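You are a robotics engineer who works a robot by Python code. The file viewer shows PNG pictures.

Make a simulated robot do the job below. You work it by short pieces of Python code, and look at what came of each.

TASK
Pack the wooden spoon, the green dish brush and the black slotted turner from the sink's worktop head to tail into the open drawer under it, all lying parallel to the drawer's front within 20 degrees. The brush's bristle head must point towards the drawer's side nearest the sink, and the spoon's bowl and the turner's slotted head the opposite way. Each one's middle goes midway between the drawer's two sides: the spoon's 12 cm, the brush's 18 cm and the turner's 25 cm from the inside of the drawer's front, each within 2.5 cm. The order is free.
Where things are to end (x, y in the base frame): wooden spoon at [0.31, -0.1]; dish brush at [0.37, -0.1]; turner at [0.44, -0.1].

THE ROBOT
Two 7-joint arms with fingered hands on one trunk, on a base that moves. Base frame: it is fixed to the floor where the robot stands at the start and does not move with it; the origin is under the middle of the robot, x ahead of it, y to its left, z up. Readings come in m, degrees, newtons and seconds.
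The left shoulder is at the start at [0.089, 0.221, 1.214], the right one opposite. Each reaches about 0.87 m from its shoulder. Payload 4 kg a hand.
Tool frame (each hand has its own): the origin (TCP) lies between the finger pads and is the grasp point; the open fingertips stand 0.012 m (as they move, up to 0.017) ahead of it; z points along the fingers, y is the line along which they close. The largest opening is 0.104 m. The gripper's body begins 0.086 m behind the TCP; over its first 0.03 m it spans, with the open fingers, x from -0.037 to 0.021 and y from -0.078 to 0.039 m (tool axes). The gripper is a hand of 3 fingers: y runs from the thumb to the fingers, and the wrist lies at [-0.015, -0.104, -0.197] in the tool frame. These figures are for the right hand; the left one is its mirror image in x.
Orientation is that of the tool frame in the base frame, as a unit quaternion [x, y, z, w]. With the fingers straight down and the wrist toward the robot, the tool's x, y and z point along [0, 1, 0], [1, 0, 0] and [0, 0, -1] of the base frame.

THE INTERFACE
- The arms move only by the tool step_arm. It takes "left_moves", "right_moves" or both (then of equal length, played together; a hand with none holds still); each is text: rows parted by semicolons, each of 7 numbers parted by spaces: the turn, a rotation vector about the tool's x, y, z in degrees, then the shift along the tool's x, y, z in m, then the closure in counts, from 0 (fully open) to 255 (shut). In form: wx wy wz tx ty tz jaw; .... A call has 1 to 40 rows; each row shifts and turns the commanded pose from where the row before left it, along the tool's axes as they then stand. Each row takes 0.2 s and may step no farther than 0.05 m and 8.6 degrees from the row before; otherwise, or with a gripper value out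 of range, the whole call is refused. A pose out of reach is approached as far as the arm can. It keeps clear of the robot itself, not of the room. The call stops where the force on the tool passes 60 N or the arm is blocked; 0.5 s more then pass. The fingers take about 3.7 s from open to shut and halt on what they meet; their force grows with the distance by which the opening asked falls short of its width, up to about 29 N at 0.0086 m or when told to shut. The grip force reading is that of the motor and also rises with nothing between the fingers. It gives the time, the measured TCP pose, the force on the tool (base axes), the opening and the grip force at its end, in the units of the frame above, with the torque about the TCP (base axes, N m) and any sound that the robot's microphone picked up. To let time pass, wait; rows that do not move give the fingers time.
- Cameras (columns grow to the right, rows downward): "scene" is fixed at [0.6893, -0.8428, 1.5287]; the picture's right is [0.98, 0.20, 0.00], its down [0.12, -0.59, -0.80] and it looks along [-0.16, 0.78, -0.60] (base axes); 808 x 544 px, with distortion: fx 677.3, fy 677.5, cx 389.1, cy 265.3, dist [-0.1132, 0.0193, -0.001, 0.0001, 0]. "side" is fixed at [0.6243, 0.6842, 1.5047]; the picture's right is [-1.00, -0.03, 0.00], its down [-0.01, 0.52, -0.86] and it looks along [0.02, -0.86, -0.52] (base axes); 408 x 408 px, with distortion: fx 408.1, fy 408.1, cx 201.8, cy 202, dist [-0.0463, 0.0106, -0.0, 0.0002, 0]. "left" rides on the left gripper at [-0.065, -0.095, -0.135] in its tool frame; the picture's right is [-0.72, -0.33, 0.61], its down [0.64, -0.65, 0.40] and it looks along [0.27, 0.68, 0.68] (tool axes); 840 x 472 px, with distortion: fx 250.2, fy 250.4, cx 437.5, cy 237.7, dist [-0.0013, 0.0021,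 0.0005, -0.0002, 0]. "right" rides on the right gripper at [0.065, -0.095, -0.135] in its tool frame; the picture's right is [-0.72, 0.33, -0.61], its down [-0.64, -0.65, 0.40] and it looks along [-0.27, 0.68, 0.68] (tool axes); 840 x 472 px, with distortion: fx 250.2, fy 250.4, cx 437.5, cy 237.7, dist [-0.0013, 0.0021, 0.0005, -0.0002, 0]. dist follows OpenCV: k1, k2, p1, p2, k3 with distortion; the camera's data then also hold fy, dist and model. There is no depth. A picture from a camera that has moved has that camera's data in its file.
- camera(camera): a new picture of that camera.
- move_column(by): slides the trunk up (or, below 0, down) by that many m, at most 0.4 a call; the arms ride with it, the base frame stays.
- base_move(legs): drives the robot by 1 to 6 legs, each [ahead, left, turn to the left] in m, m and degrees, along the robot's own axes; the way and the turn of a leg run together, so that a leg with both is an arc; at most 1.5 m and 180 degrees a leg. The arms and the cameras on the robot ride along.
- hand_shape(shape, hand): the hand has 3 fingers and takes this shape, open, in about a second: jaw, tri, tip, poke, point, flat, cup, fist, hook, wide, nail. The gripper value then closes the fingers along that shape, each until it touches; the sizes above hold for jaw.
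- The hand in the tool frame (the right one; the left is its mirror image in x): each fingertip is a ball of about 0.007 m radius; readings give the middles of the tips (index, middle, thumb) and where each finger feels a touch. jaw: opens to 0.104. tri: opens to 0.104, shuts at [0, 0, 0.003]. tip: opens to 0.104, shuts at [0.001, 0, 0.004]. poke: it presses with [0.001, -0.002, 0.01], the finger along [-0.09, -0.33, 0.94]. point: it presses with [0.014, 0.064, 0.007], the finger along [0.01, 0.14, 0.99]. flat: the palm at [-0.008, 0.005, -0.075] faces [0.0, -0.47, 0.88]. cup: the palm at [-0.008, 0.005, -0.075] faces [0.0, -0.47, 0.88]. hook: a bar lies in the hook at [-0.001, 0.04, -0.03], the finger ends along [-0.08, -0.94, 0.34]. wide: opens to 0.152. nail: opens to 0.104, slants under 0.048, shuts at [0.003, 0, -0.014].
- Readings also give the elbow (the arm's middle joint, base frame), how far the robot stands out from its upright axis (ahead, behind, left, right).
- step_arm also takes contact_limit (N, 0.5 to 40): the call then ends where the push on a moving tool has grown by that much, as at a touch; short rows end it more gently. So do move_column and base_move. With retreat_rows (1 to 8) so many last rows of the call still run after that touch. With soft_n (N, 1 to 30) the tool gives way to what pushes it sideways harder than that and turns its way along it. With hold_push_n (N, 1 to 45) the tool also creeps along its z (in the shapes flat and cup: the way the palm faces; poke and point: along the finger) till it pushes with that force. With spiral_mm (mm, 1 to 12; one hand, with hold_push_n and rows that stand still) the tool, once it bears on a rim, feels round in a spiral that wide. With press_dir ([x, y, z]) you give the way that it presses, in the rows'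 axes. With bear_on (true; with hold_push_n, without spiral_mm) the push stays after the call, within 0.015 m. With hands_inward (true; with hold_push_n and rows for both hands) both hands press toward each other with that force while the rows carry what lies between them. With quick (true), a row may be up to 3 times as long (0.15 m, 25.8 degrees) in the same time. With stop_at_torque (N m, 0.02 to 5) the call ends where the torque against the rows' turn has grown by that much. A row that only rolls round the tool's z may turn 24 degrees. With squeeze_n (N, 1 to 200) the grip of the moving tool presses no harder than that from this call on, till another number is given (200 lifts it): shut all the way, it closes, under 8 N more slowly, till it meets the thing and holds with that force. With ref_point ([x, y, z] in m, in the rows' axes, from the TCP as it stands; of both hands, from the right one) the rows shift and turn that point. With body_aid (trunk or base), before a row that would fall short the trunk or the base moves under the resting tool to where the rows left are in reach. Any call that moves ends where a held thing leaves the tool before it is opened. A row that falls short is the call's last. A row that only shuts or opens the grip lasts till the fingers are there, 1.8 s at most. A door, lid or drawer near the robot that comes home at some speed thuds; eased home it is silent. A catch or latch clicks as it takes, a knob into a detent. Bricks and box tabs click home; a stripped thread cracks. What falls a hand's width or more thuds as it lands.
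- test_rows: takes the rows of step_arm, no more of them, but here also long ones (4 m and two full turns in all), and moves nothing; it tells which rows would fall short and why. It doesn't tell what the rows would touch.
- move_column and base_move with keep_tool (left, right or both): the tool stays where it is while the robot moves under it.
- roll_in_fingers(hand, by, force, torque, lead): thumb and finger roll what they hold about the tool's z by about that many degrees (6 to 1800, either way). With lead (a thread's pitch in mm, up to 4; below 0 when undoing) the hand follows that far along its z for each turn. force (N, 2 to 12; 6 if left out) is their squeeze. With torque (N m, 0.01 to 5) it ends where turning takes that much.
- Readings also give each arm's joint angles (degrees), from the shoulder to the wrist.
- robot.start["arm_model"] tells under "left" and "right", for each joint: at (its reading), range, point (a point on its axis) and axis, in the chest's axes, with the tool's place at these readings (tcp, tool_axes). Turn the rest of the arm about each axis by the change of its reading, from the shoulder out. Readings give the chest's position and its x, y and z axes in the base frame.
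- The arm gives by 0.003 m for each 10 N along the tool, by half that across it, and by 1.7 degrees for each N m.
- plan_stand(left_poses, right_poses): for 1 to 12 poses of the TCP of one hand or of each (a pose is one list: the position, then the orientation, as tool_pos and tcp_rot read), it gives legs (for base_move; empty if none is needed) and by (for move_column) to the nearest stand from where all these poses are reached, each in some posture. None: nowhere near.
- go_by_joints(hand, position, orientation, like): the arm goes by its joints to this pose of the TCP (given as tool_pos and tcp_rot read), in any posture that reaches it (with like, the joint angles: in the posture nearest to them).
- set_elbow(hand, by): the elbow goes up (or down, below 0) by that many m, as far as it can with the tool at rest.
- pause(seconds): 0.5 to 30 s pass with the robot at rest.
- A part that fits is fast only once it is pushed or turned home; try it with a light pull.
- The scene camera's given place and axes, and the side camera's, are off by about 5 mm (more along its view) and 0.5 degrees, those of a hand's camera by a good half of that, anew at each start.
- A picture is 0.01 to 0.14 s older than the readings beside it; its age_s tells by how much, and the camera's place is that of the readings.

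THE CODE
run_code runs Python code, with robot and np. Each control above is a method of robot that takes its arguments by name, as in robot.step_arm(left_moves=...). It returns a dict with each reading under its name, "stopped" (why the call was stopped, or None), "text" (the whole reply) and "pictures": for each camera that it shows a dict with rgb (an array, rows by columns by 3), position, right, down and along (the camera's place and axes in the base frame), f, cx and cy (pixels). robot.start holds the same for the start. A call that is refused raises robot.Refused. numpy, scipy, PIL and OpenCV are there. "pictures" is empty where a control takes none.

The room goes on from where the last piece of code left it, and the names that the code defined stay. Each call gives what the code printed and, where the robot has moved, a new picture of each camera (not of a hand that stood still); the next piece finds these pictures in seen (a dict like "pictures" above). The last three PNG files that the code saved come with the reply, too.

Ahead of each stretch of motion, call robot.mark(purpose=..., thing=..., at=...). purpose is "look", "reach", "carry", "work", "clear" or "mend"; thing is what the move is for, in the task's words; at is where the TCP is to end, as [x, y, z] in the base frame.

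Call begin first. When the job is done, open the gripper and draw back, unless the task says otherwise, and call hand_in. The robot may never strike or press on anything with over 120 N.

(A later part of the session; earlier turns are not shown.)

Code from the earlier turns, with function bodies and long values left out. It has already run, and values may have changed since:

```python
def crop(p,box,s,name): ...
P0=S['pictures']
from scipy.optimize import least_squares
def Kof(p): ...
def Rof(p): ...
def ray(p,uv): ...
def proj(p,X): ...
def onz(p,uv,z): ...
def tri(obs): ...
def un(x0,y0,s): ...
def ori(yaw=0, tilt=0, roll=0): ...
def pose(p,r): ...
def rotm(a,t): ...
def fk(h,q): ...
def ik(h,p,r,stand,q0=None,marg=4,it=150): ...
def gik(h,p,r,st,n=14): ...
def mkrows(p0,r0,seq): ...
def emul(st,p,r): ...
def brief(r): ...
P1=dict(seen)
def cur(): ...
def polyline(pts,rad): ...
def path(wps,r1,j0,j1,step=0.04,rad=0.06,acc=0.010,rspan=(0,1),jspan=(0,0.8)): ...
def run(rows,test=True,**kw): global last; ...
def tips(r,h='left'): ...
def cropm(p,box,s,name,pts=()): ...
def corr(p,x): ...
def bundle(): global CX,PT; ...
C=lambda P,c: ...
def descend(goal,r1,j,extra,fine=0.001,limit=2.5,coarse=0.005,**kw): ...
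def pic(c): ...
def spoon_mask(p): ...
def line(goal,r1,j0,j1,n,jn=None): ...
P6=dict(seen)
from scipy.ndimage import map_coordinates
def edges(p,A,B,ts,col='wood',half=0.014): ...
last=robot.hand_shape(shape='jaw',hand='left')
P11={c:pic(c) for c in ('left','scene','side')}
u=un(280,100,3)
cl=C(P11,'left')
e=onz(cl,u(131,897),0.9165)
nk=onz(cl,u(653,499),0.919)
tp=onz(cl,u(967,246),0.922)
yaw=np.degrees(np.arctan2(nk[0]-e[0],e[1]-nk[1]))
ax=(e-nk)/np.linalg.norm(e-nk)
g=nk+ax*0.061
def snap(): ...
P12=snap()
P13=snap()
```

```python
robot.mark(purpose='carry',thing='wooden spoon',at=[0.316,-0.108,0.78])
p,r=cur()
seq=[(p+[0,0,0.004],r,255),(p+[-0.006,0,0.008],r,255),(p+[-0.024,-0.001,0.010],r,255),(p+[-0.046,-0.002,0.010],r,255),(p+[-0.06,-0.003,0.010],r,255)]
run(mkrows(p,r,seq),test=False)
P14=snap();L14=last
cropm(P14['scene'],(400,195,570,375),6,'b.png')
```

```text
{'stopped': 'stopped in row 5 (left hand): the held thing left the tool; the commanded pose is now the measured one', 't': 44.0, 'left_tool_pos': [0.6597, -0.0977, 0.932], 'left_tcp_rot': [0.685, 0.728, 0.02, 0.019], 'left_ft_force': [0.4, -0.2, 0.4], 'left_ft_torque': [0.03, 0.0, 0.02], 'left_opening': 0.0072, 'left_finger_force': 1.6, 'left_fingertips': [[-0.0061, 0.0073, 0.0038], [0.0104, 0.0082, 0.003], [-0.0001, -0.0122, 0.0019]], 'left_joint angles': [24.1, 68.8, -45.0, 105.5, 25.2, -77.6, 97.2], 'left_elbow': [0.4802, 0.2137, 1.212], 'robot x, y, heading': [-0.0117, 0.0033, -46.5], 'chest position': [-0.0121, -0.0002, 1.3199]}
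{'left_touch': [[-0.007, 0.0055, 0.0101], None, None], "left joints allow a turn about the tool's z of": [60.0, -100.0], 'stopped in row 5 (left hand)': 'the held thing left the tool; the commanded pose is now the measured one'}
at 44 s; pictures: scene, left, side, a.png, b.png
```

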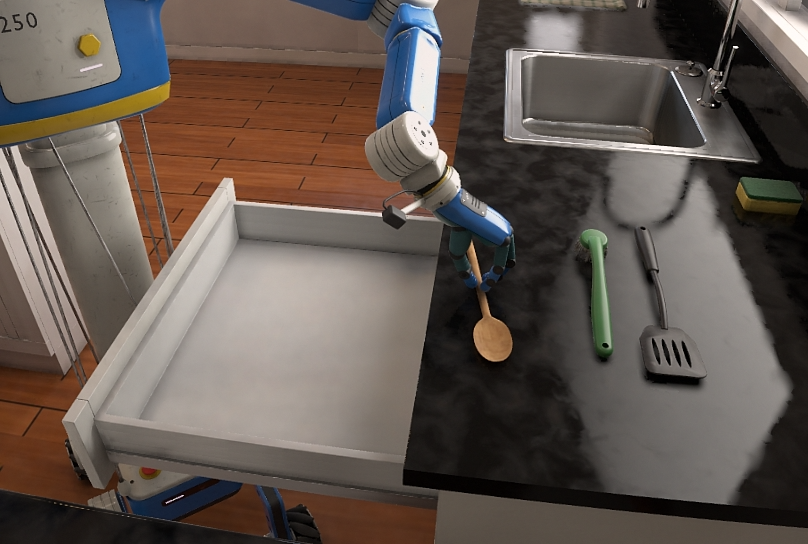

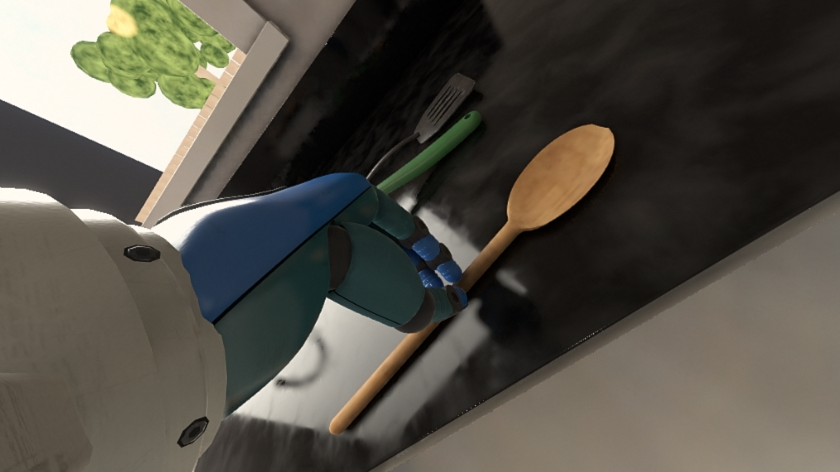

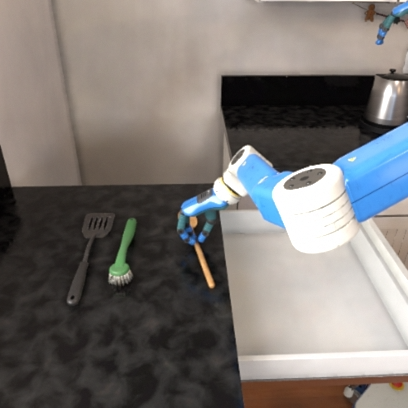

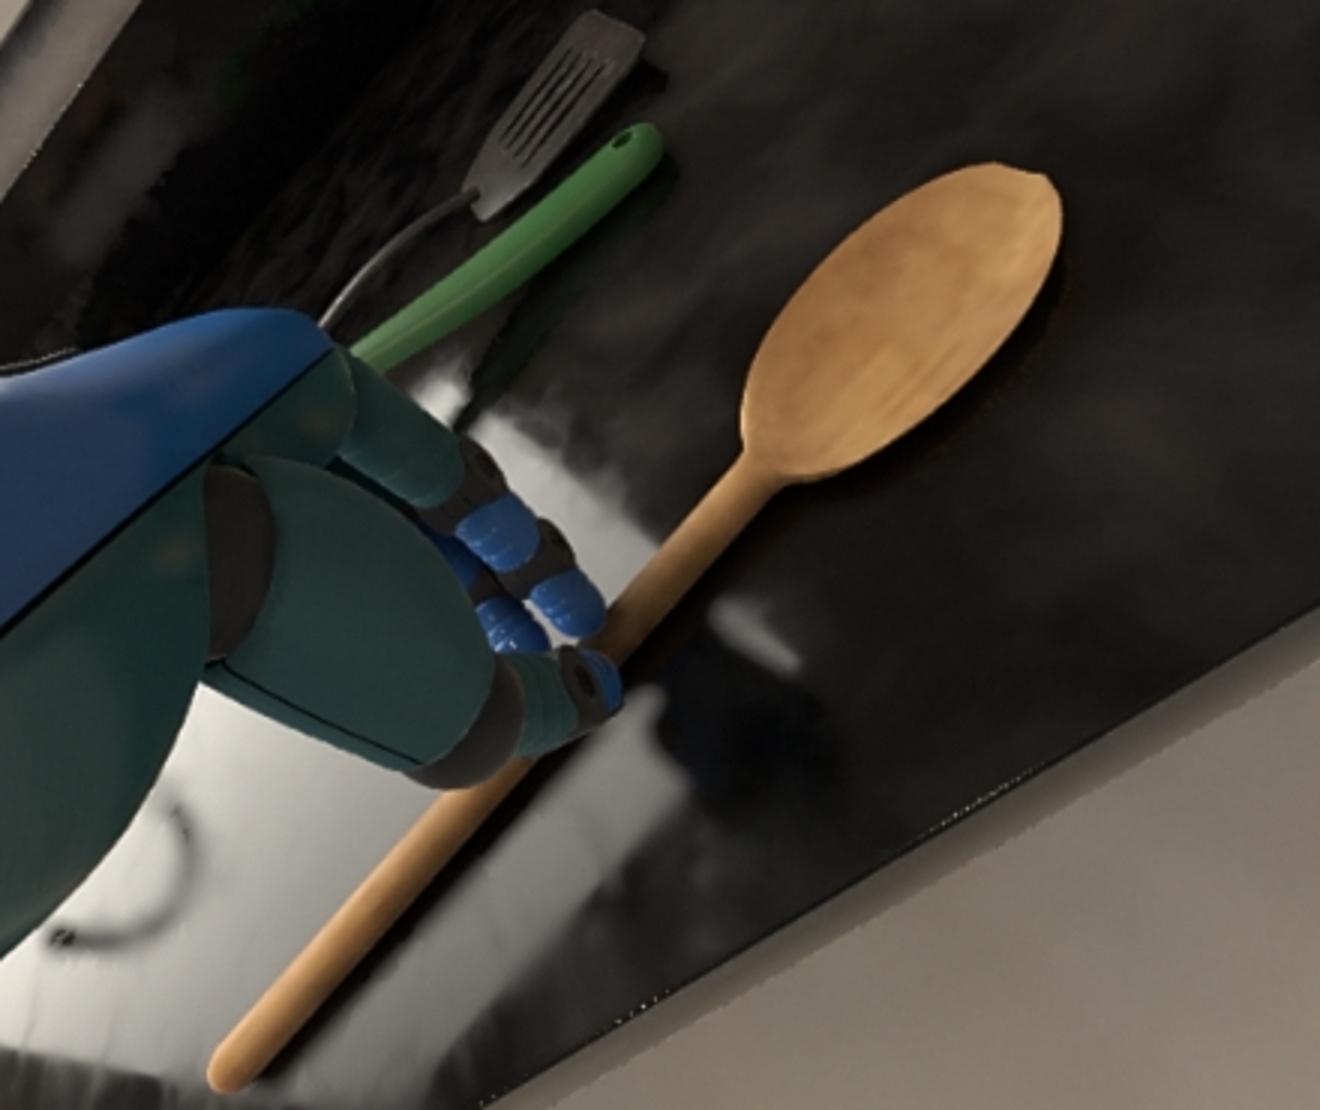

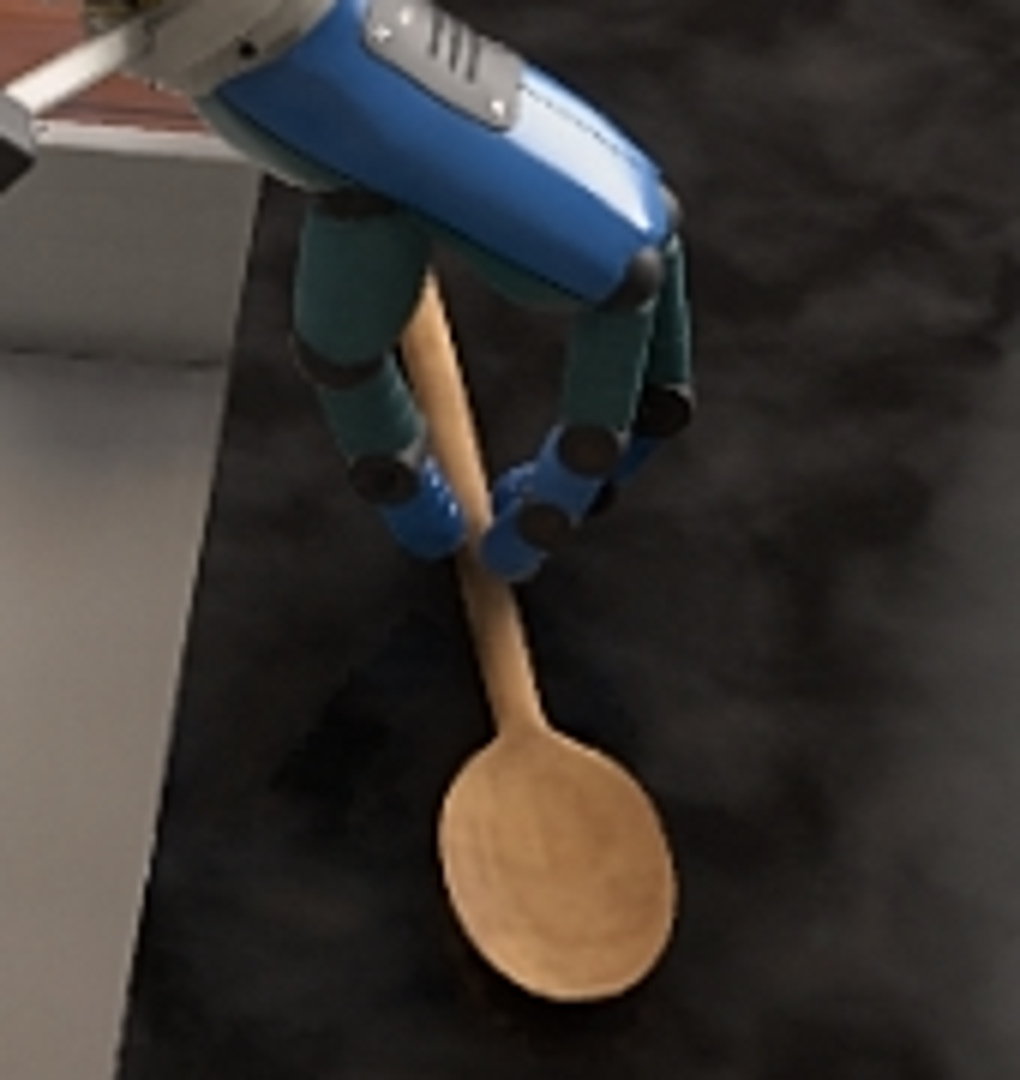

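```python
P15=dict(seen)
from scipy.ndimage import distance_transform_edt as edt
def gmask(p):
    im=np.asarray(p['rgb']).astype(float);g=im[...,1]-np.maximum(im[...,0],im[...,2]);return g
A=np.array([0.8292,-0.19,0.918]);B=np.array([0.8163,0.02,0.943])
def sil(p,X,ax,half=0.022):
    v=X-p['position'];n=np.cross(ax,v);n/=np.linalg.norm(n);s=np.linspace(-half,half,441);uv=proj(p,X+s[:,None]*n)
    g=map_coordinates(gmask(p),[uv[:,1],uv[:,0]],order=1);i0=np.argmax(np.convolve(g,np.ones(61),'same'));th=0.42*g[i0];a=b=i0
    if g[i0]<22:return None
    idx=np.where(g>th)[0];a,b=idx[0],idx[-1]
    return n,s[a],s[b]
axb=(B-A)/np.linalg.norm(B-A)
for y in np.arange(-0.17,0.001,0.015):
    X=A+(B-A)*(y-A[1])/(B[1]-A[1]);V=[C(P0,'scene'),C(P0,'side'),C(P0,'left'),C(P0,'right')]
    if y>-0.15:V.append(C(P1,'left'))
    if y<-0.09:V+=[C(P6,'left'),C(P12,'left')]
    if y<-0.06:V.append(C(P14,'left'))
    D=[d for d in (sil(p,X,axb) for p in V) if d]
    def res(q):
        r=[]
        for n,a,b in D:
            c=n[0]*q[0]+n[2]*q[1];h=np.hypot(n[0]*q[2],n[2]*q[3]);r+=[c-h-a,c+h-b]
        return r
    o=least_squares(res,[0,0,.01,.008],loss='soft_l1',f_scale=.001,x_scale=.001);q=o.x
    print(round(y,3),'x %.4f z %.4f w %.4f h %.4f rms %.4f'%(X[0]+q[0],X[2]+q[1],2*abs(q[2]),2*abs(q[3]),np.std(o.fun)))
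cropm(P1['left'],(320,320,450,472),8,'a.png')
cropm(P14['left'],(355,65,495,205),8,'b.png')
```

```text
-0.17 x 0.8282 z 0.9204 w 0.0240 h 0.0160 rms 0.0005
-0.155 x 0.8270 z 0.9218 w 0.0249 h 0.0161 rms 0.0004
-0.14 x 0.8263 z 0.9229 w 0.0253 h 0.0168 rms 0.0005
-0.125 x 0.8255 z 0.9250 w 0.0259 h 0.0161 rms 0.0006
-0.11 x 0.8251 z 0.9273 w 0.0247 h 0.0162 rms 0.0004
-0.095 x 0.8242 z 0.9305 w 0.0228 h 0.0157 rms 0.0005
-0.08 x 0.8236 z 0.9340 w 0.0203 h 0.0145 rms 0.0004
-0.065 x 0.8227 z 0.9378 w 0.0179 h 0.0130 rms 0.0006
-0.05 x 0.8216 z 0.9411 w 0.0168 h 0.0115 rms 0.0005
-0.035 x 0.8208 z 0.9441 w 0.0167 h 0.0108 rms 0.0006
-0.02 x 0.8196 z 0.9466 w 0.0178 h 0.0108 rms 0.0005
-0.005 x 0.8189 z 0.9469 w 0.0194 h 0.0082 rms 0.0007
at 44 s; pictures: a.png, b.png
```

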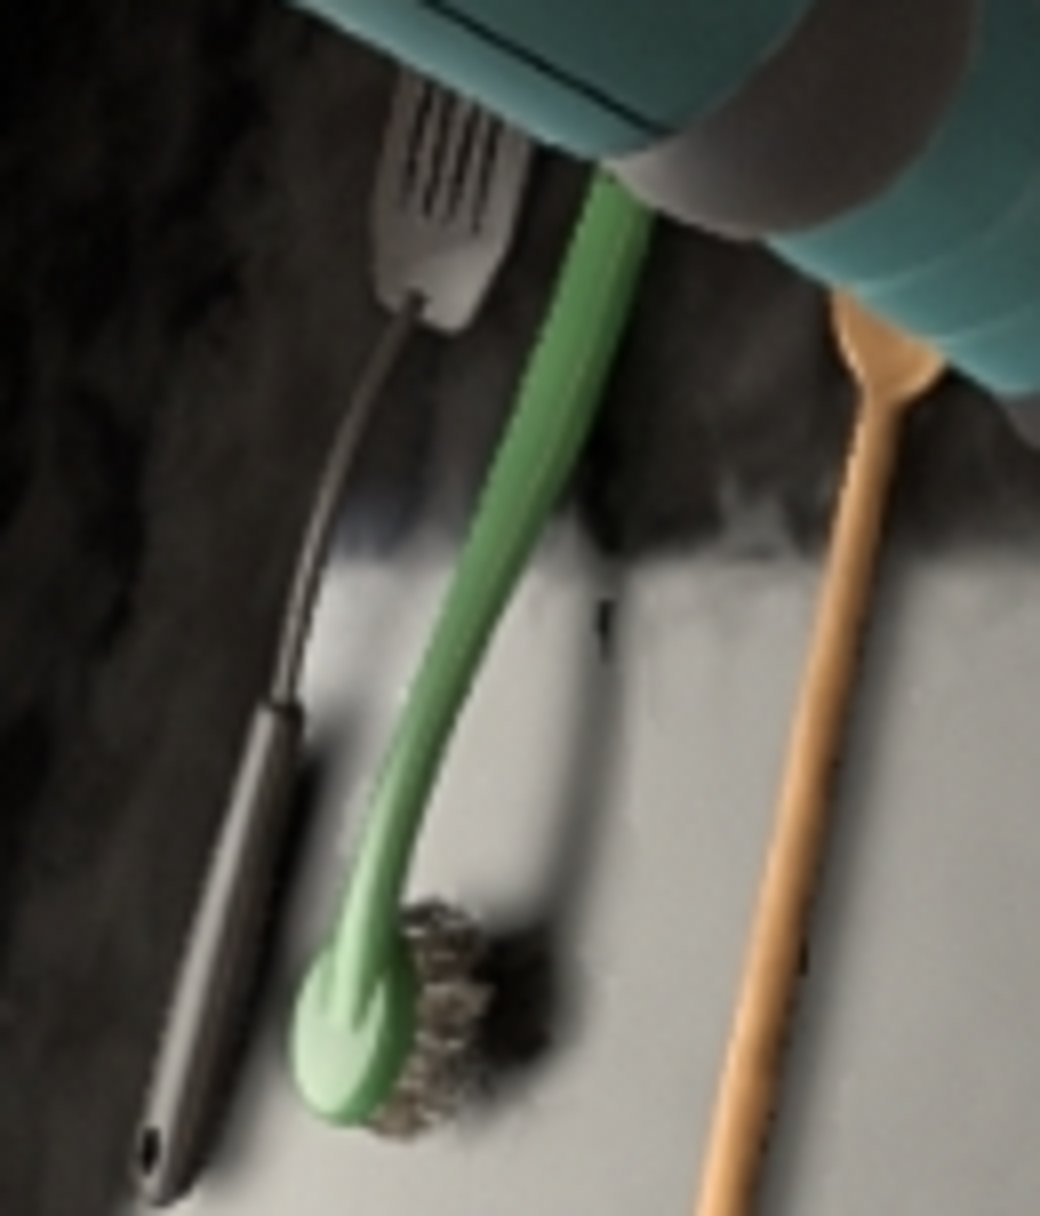

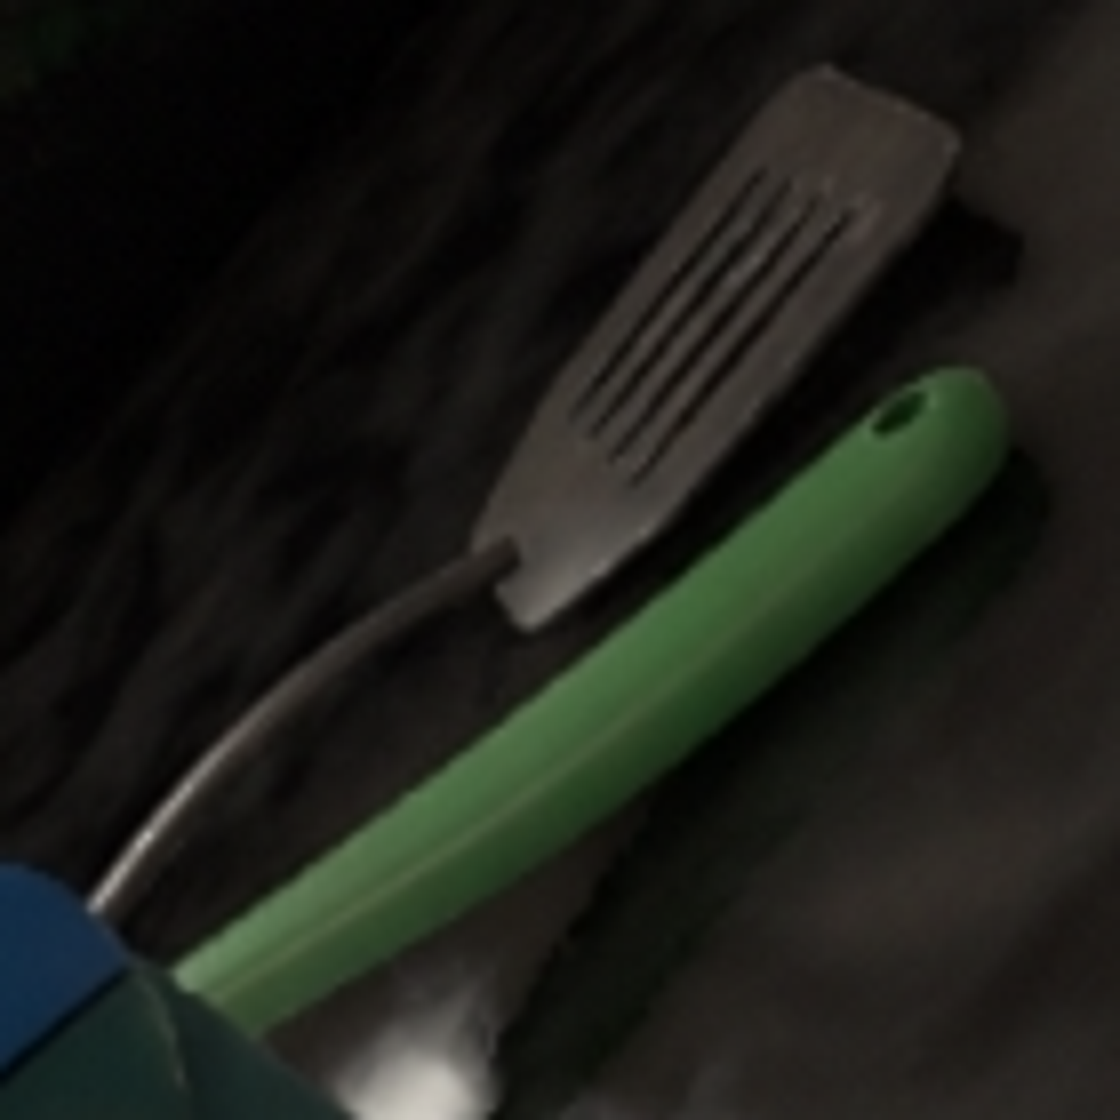

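```python
gb=np.array([0.8235,-0.055,0.9408]);rb=ori(3.4,0,12)
robot.mark(purpose='reach',thing='green dish brush',at=gb.tolist())
p,_=cur()
run(path([[p[0]+0.003,p[1],0.975],[gb[0]-0.002,gb[1]-0.01,1.0],gb],rb,235,150,step=0.03,rad=0.04,acc=0.007,rspan=(0.1,0.8),jspan=(0.06,0.5)))
P16=snap();L16=last
cropm(P16['scene'],(540,195,690,375),6,'b.png')
```

```text
{'stopped': None, 't': 47.7, 'left_tool_pos': [0.8224, -0.0566, 0.9419], 'left_tcp_rot': [0.682, 0.724, 0.073, -0.077], 'left_ft_force': [-0.6, 0.4, -0.2], 'left_ft_torque': [-0.03, 0.03, 0.0], 'left_opening': 0.0411, 'left_finger_force': 0.0, 'left_fingertips': [[-0.0061, 0.0278, 0.004], [0.0111, 0.028, 0.0035], [0.0008, -0.0286, 0.0027]], 'left_joint angles': [40.0, 61.6, -46.9, 64.1, 36.0, -67.7, 64.6], 'left_elbow': [0.5067, 0.1397, 1.2221], 'robot x, y, heading': [-0.0118, 0.0033, -46.5], 'chest position': [-0.012, -0.0005, 1.3206]}
{"left joints allow a turn about the tool's z of": [80.0, -50.0]}
at 48 s; pictures: scene, left, side, a.png, b.png
```

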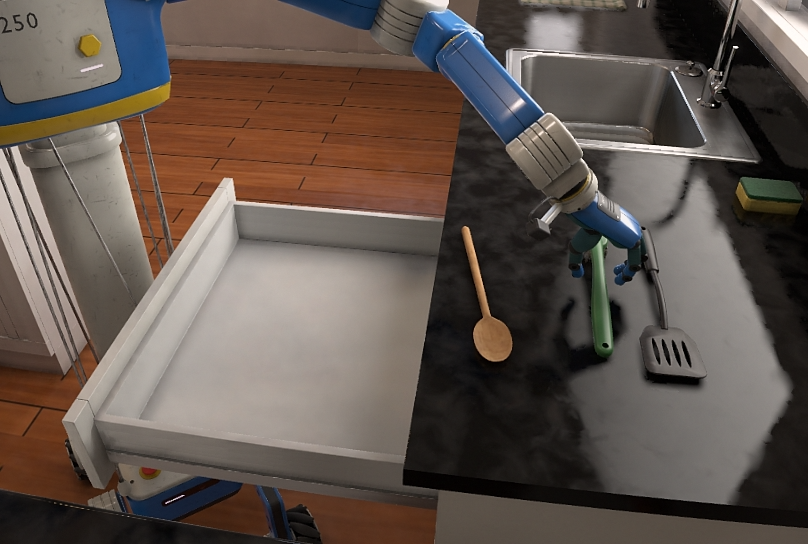

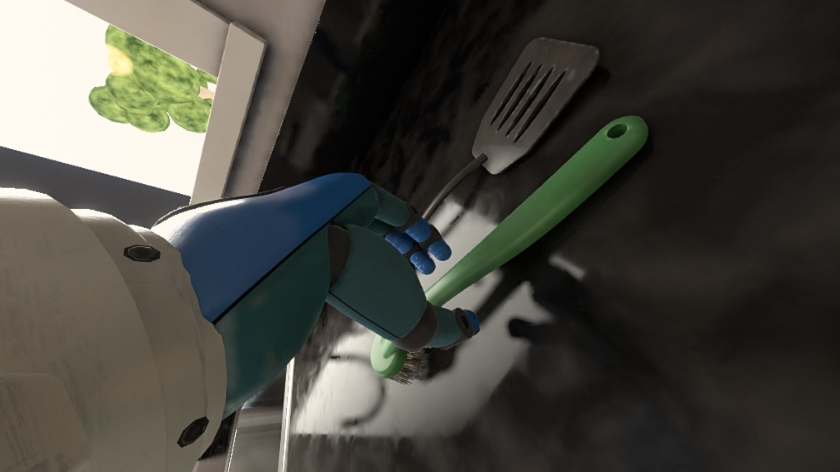

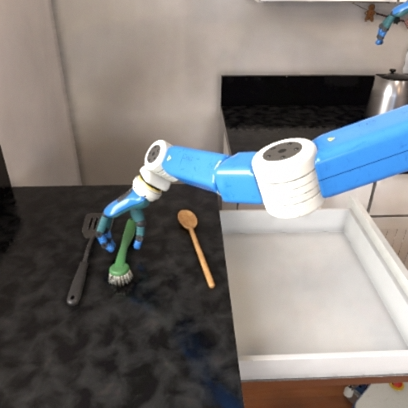

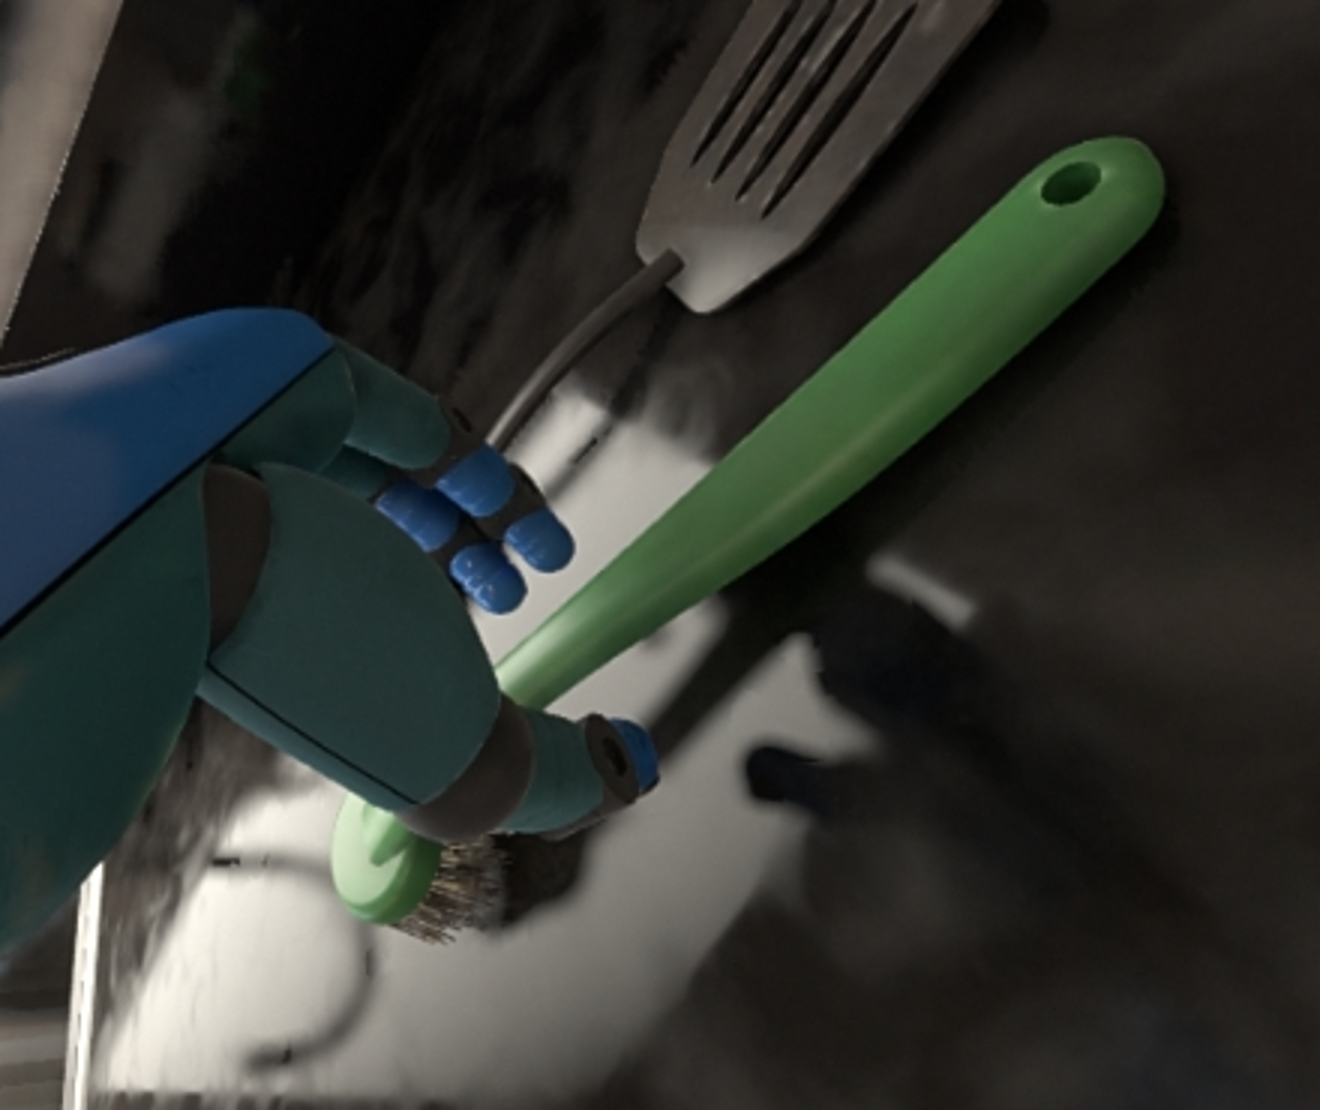

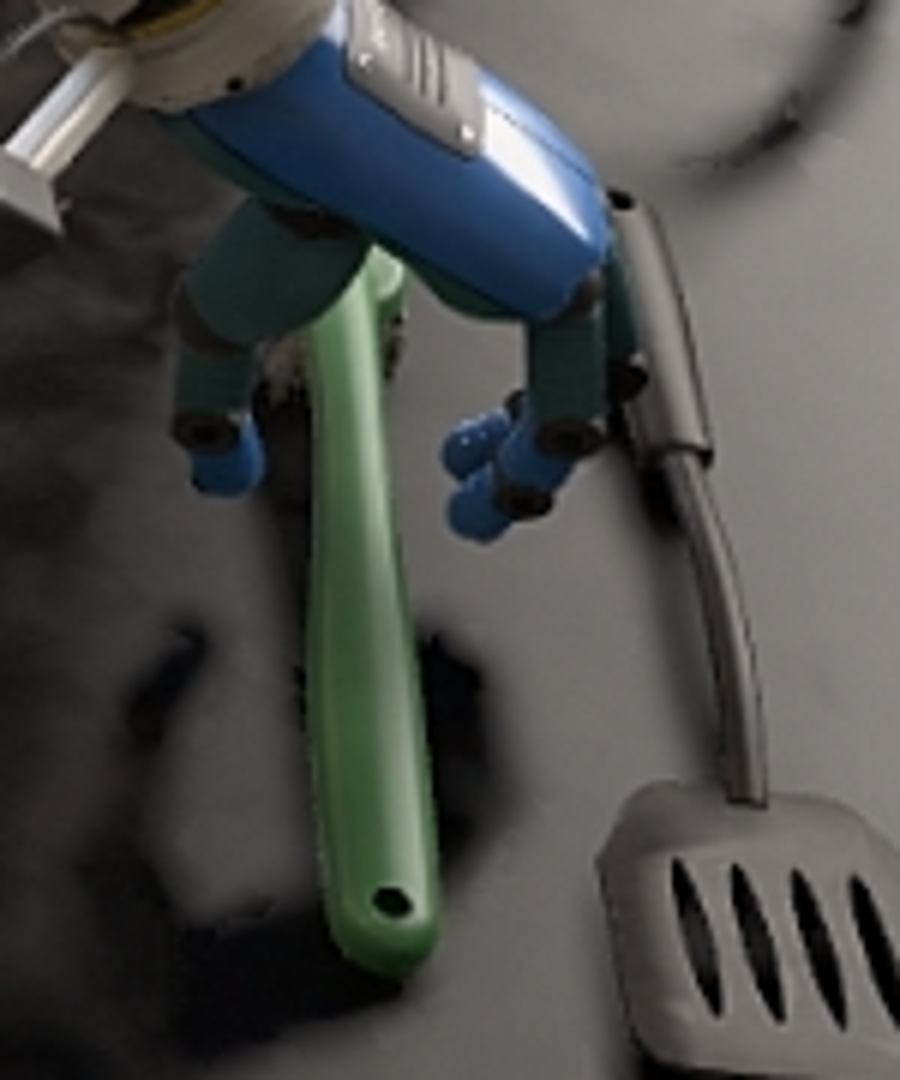

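```python
run('0 0 0 0 0.0005 0.0012 165; 0 0 0 0 0 0 255; 0 0 0 0 0 0 255',test=False,squeeze_n=7)
P17=snap();L17=last
cropm(P17['scene'],(540,195,690,375),6,'b.png')
```

```text
{'stopped': None, 't': 49.9, 'left_tool_pos': [0.8237, -0.0548, 0.9397], 'left_tcp_rot': [0.682, 0.724, 0.073, -0.077], 'left_ft_force': [-0.1, -0.3, 0.9], 'left_ft_torque': [0.03, -0.04, 0.01], 'left_opening': 0.009, 'left_finger_force': 6.7, 'left_fingertips': [[-0.0057, 0.0096, 0.0051], [0.0101, 0.0099, 0.0033], [0.0015, -0.0182, 0.0032]], 'left_joint angles': [40.1, 61.4, -46.9, 63.6, 35.9, -67.4, 64.4], 'left_elbow': [0.5069, 0.1414, 1.2195], 'robot x, y, heading': [-0.0118, 0.0033, -46.5], 'chest position': [-0.0122, -0.0005, 1.3206]}
{'left_mean force': [-0.25, 0.03, 0.23], 'left_touch': [[-0.0059, 0.0037, 0.0049], [0.0108, 0.0037, 0.0038], [-0.0004, -0.0137, 0.0033]], 'right_mean force': [0.03, 0.1, -0.21], "left joints allow a turn about the tool's z of": [80.0, -50.0]}
at 50 s; pictures: scene, left, side, a.png, b.png
```

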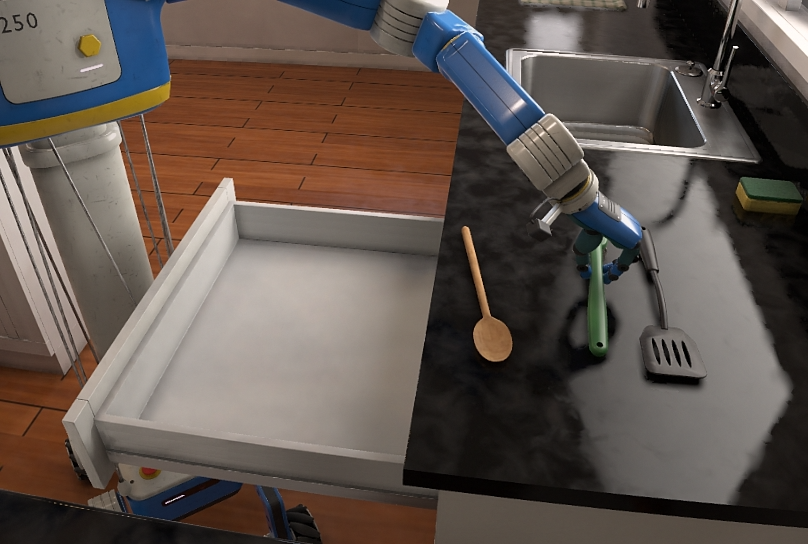

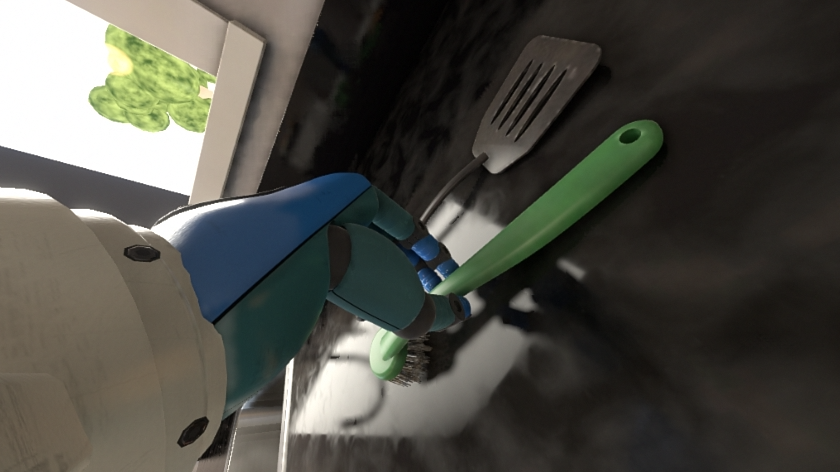

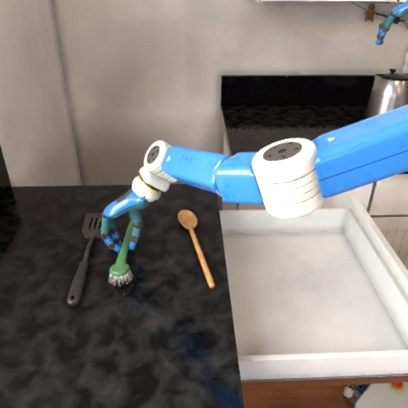

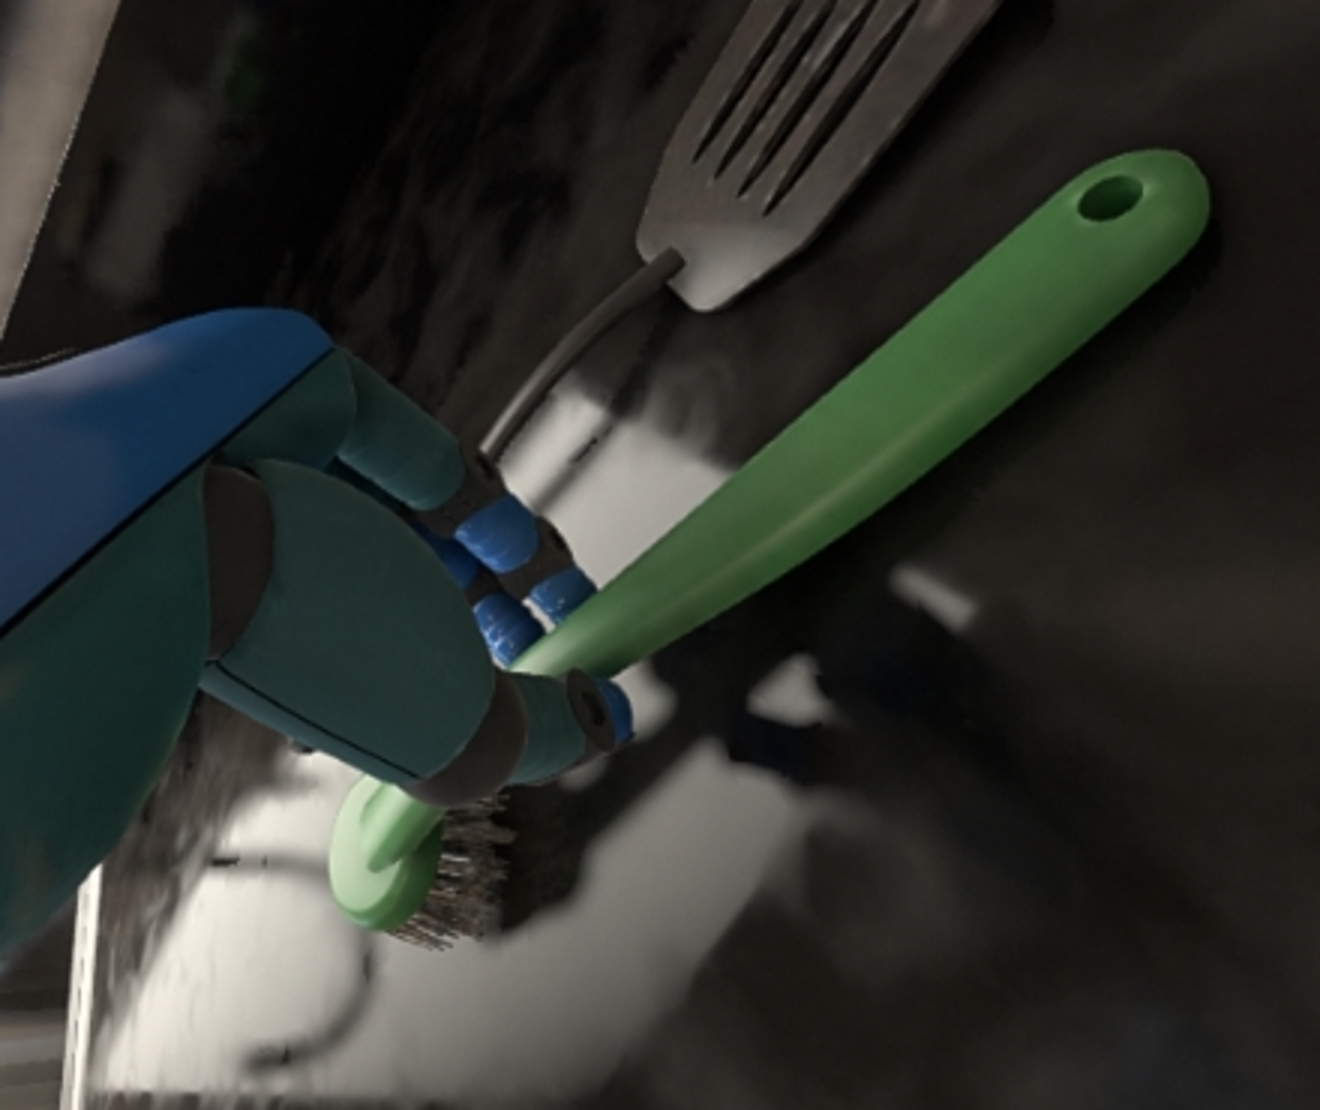

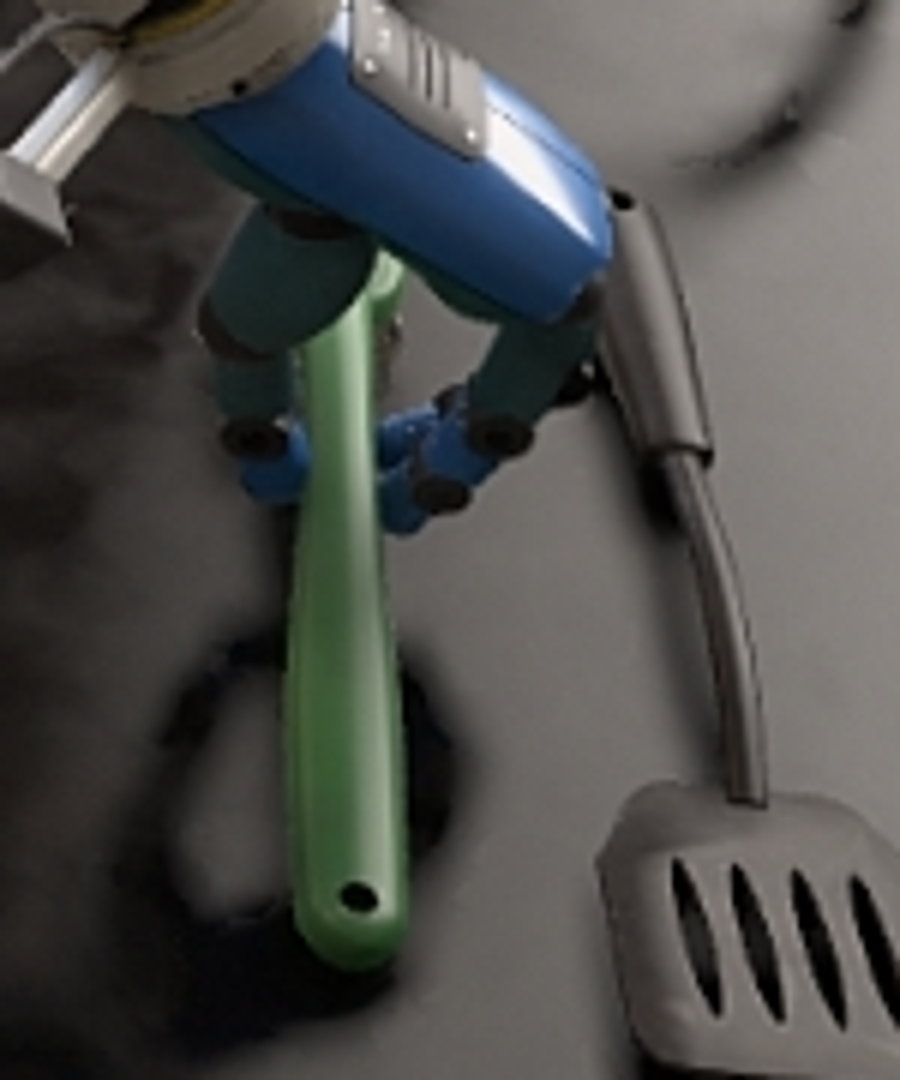

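```python
robot.mark(purpose='carry',thing='green dish brush',at=[0.375,-0.082,0.80])
def up(dzs,j=255,**kw):
    p,r=cur();return run(mkrows(p,r,[(p+[0,0,z],r,j) for z in np.cumsum(dzs)]),test=False,**kw)
up([0.003,0.005,0.004])
P18=snap();L18=last
cropm(P18['scene'],(540,195,690,375),6,'b.png')
```

```text
{'stopped': None, 't': 51.1, 'left_tool_pos': [0.8226, -0.0564, 0.9508], 'left_tcp_rot': [0.682, 0.724, 0.073, -0.077], 'left_ft_force': [0.0, 0.5, -0.7], 'left_ft_torque': [-0.03, -0.01, 0.01], 'left_opening': 0.009, 'left_finger_force': 6.9, 'left_fingertips': [[-0.0078, 0.0091, 0.0054], [0.0101, 0.0099, 0.0033], [-0.0003, -0.0181, 0.0031]], 'left_joint angles': [40.2, 62.6, -46.3, 65.4, 36.5, -68.8, 64.2], 'left_elbow': [0.5051, 0.1462, 1.2254], 'robot x, y, heading': [-0.0118, 0.0033, -46.5], 'chest position': [-0.0117, -0.0005, 1.3206]}
{'left_touch': [[-0.0071, 0.0038, 0.0046], [0.0123, 0.0045, 0.0039], [-0.0005, -0.0121, 0.0032]], "left joints allow a turn about the tool's z of": [80.0, -50.0]}
at 51 s; pictures: scene, left, side, a.png, b.png
```

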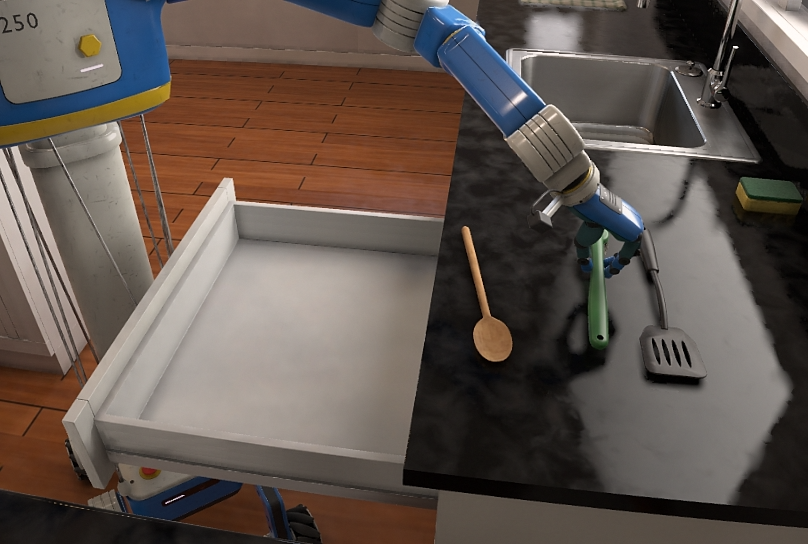

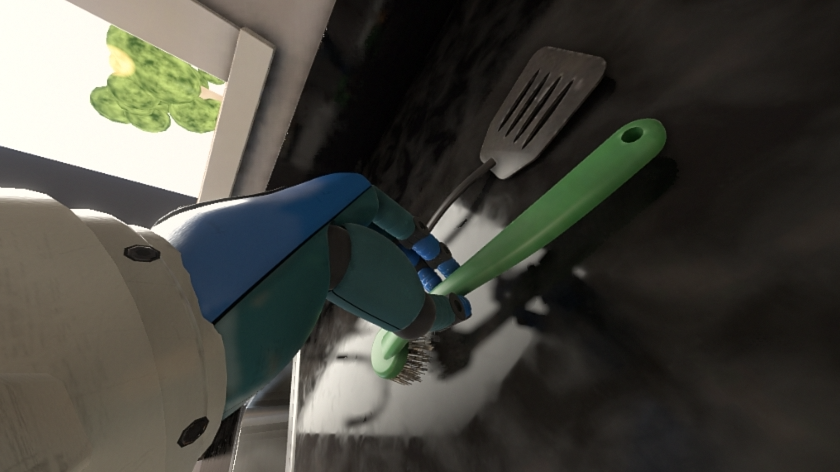

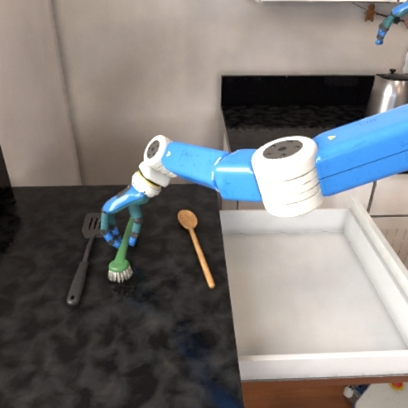

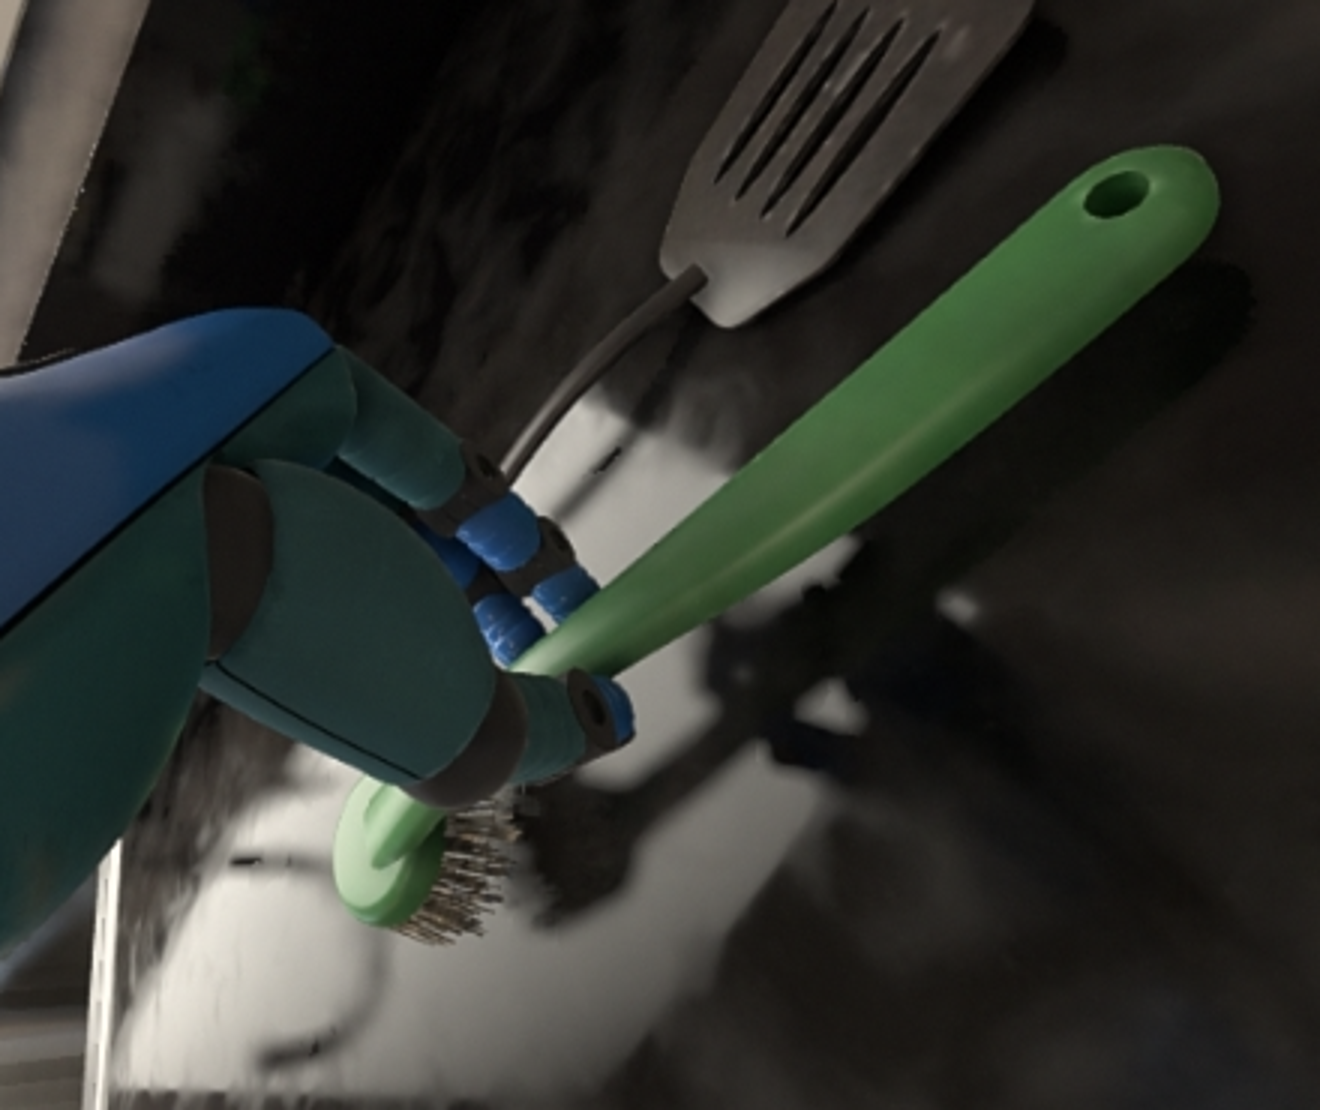

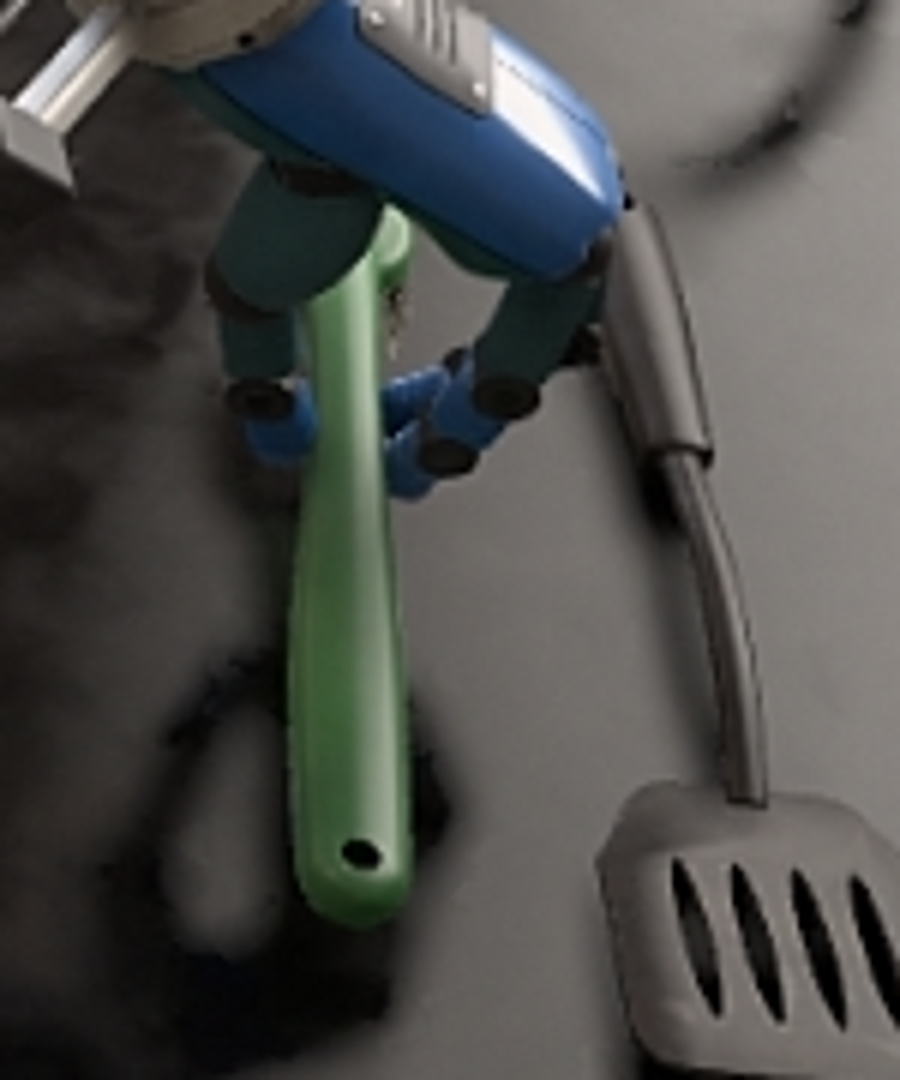

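```python
p,r=cur()
run(path([[p[0]-0.01,p[1],0.972],[0.745,-0.06,0.982]],r,255,255,step=0.025,rad=0.03,acc=0.007))
P19=snap();L19=last
cropm(P19['scene'],(480,175,630,355),6,'b.png')
```

```text
{'stopped': None, 't': 53.0, 'left_tool_pos': [0.7469, -0.0575, 0.9819], 'left_tcp_rot': [0.683, 0.723, 0.072, -0.076], 'left_ft_force': [0.1, -0.1, -1.1], 'left_ft_torque': [0.0, 0.01, 0.0], 'left_opening': 0.01, 'left_finger_force': 7.2, 'left_fingertips': [[-0.006, 0.0077, 0.0038], [0.0101, 0.0099, 0.0033], [-0.0005, -0.0192, 0.003]], 'left_joint angles': [34.4, 71.3, -44.6, 89.7, 37.6, -80.0, 75.3], 'left_elbow': [0.5029, 0.1904, 1.2481], 'robot x, y, heading': [-0.0118, 0.0033, -46.5], 'chest position': [-0.0122, -0.0003, 1.3208]}
{'left_touch': [[-0.0057, 0.0037, 0.0041], [0.0122, 0.004, 0.0042], [-0.0003, -0.0134, 0.0031]], "left joints allow a turn about the tool's z of": [130.0, -90.0]}
at 53 s; pictures: scene, left, side, a.png, b.png
```

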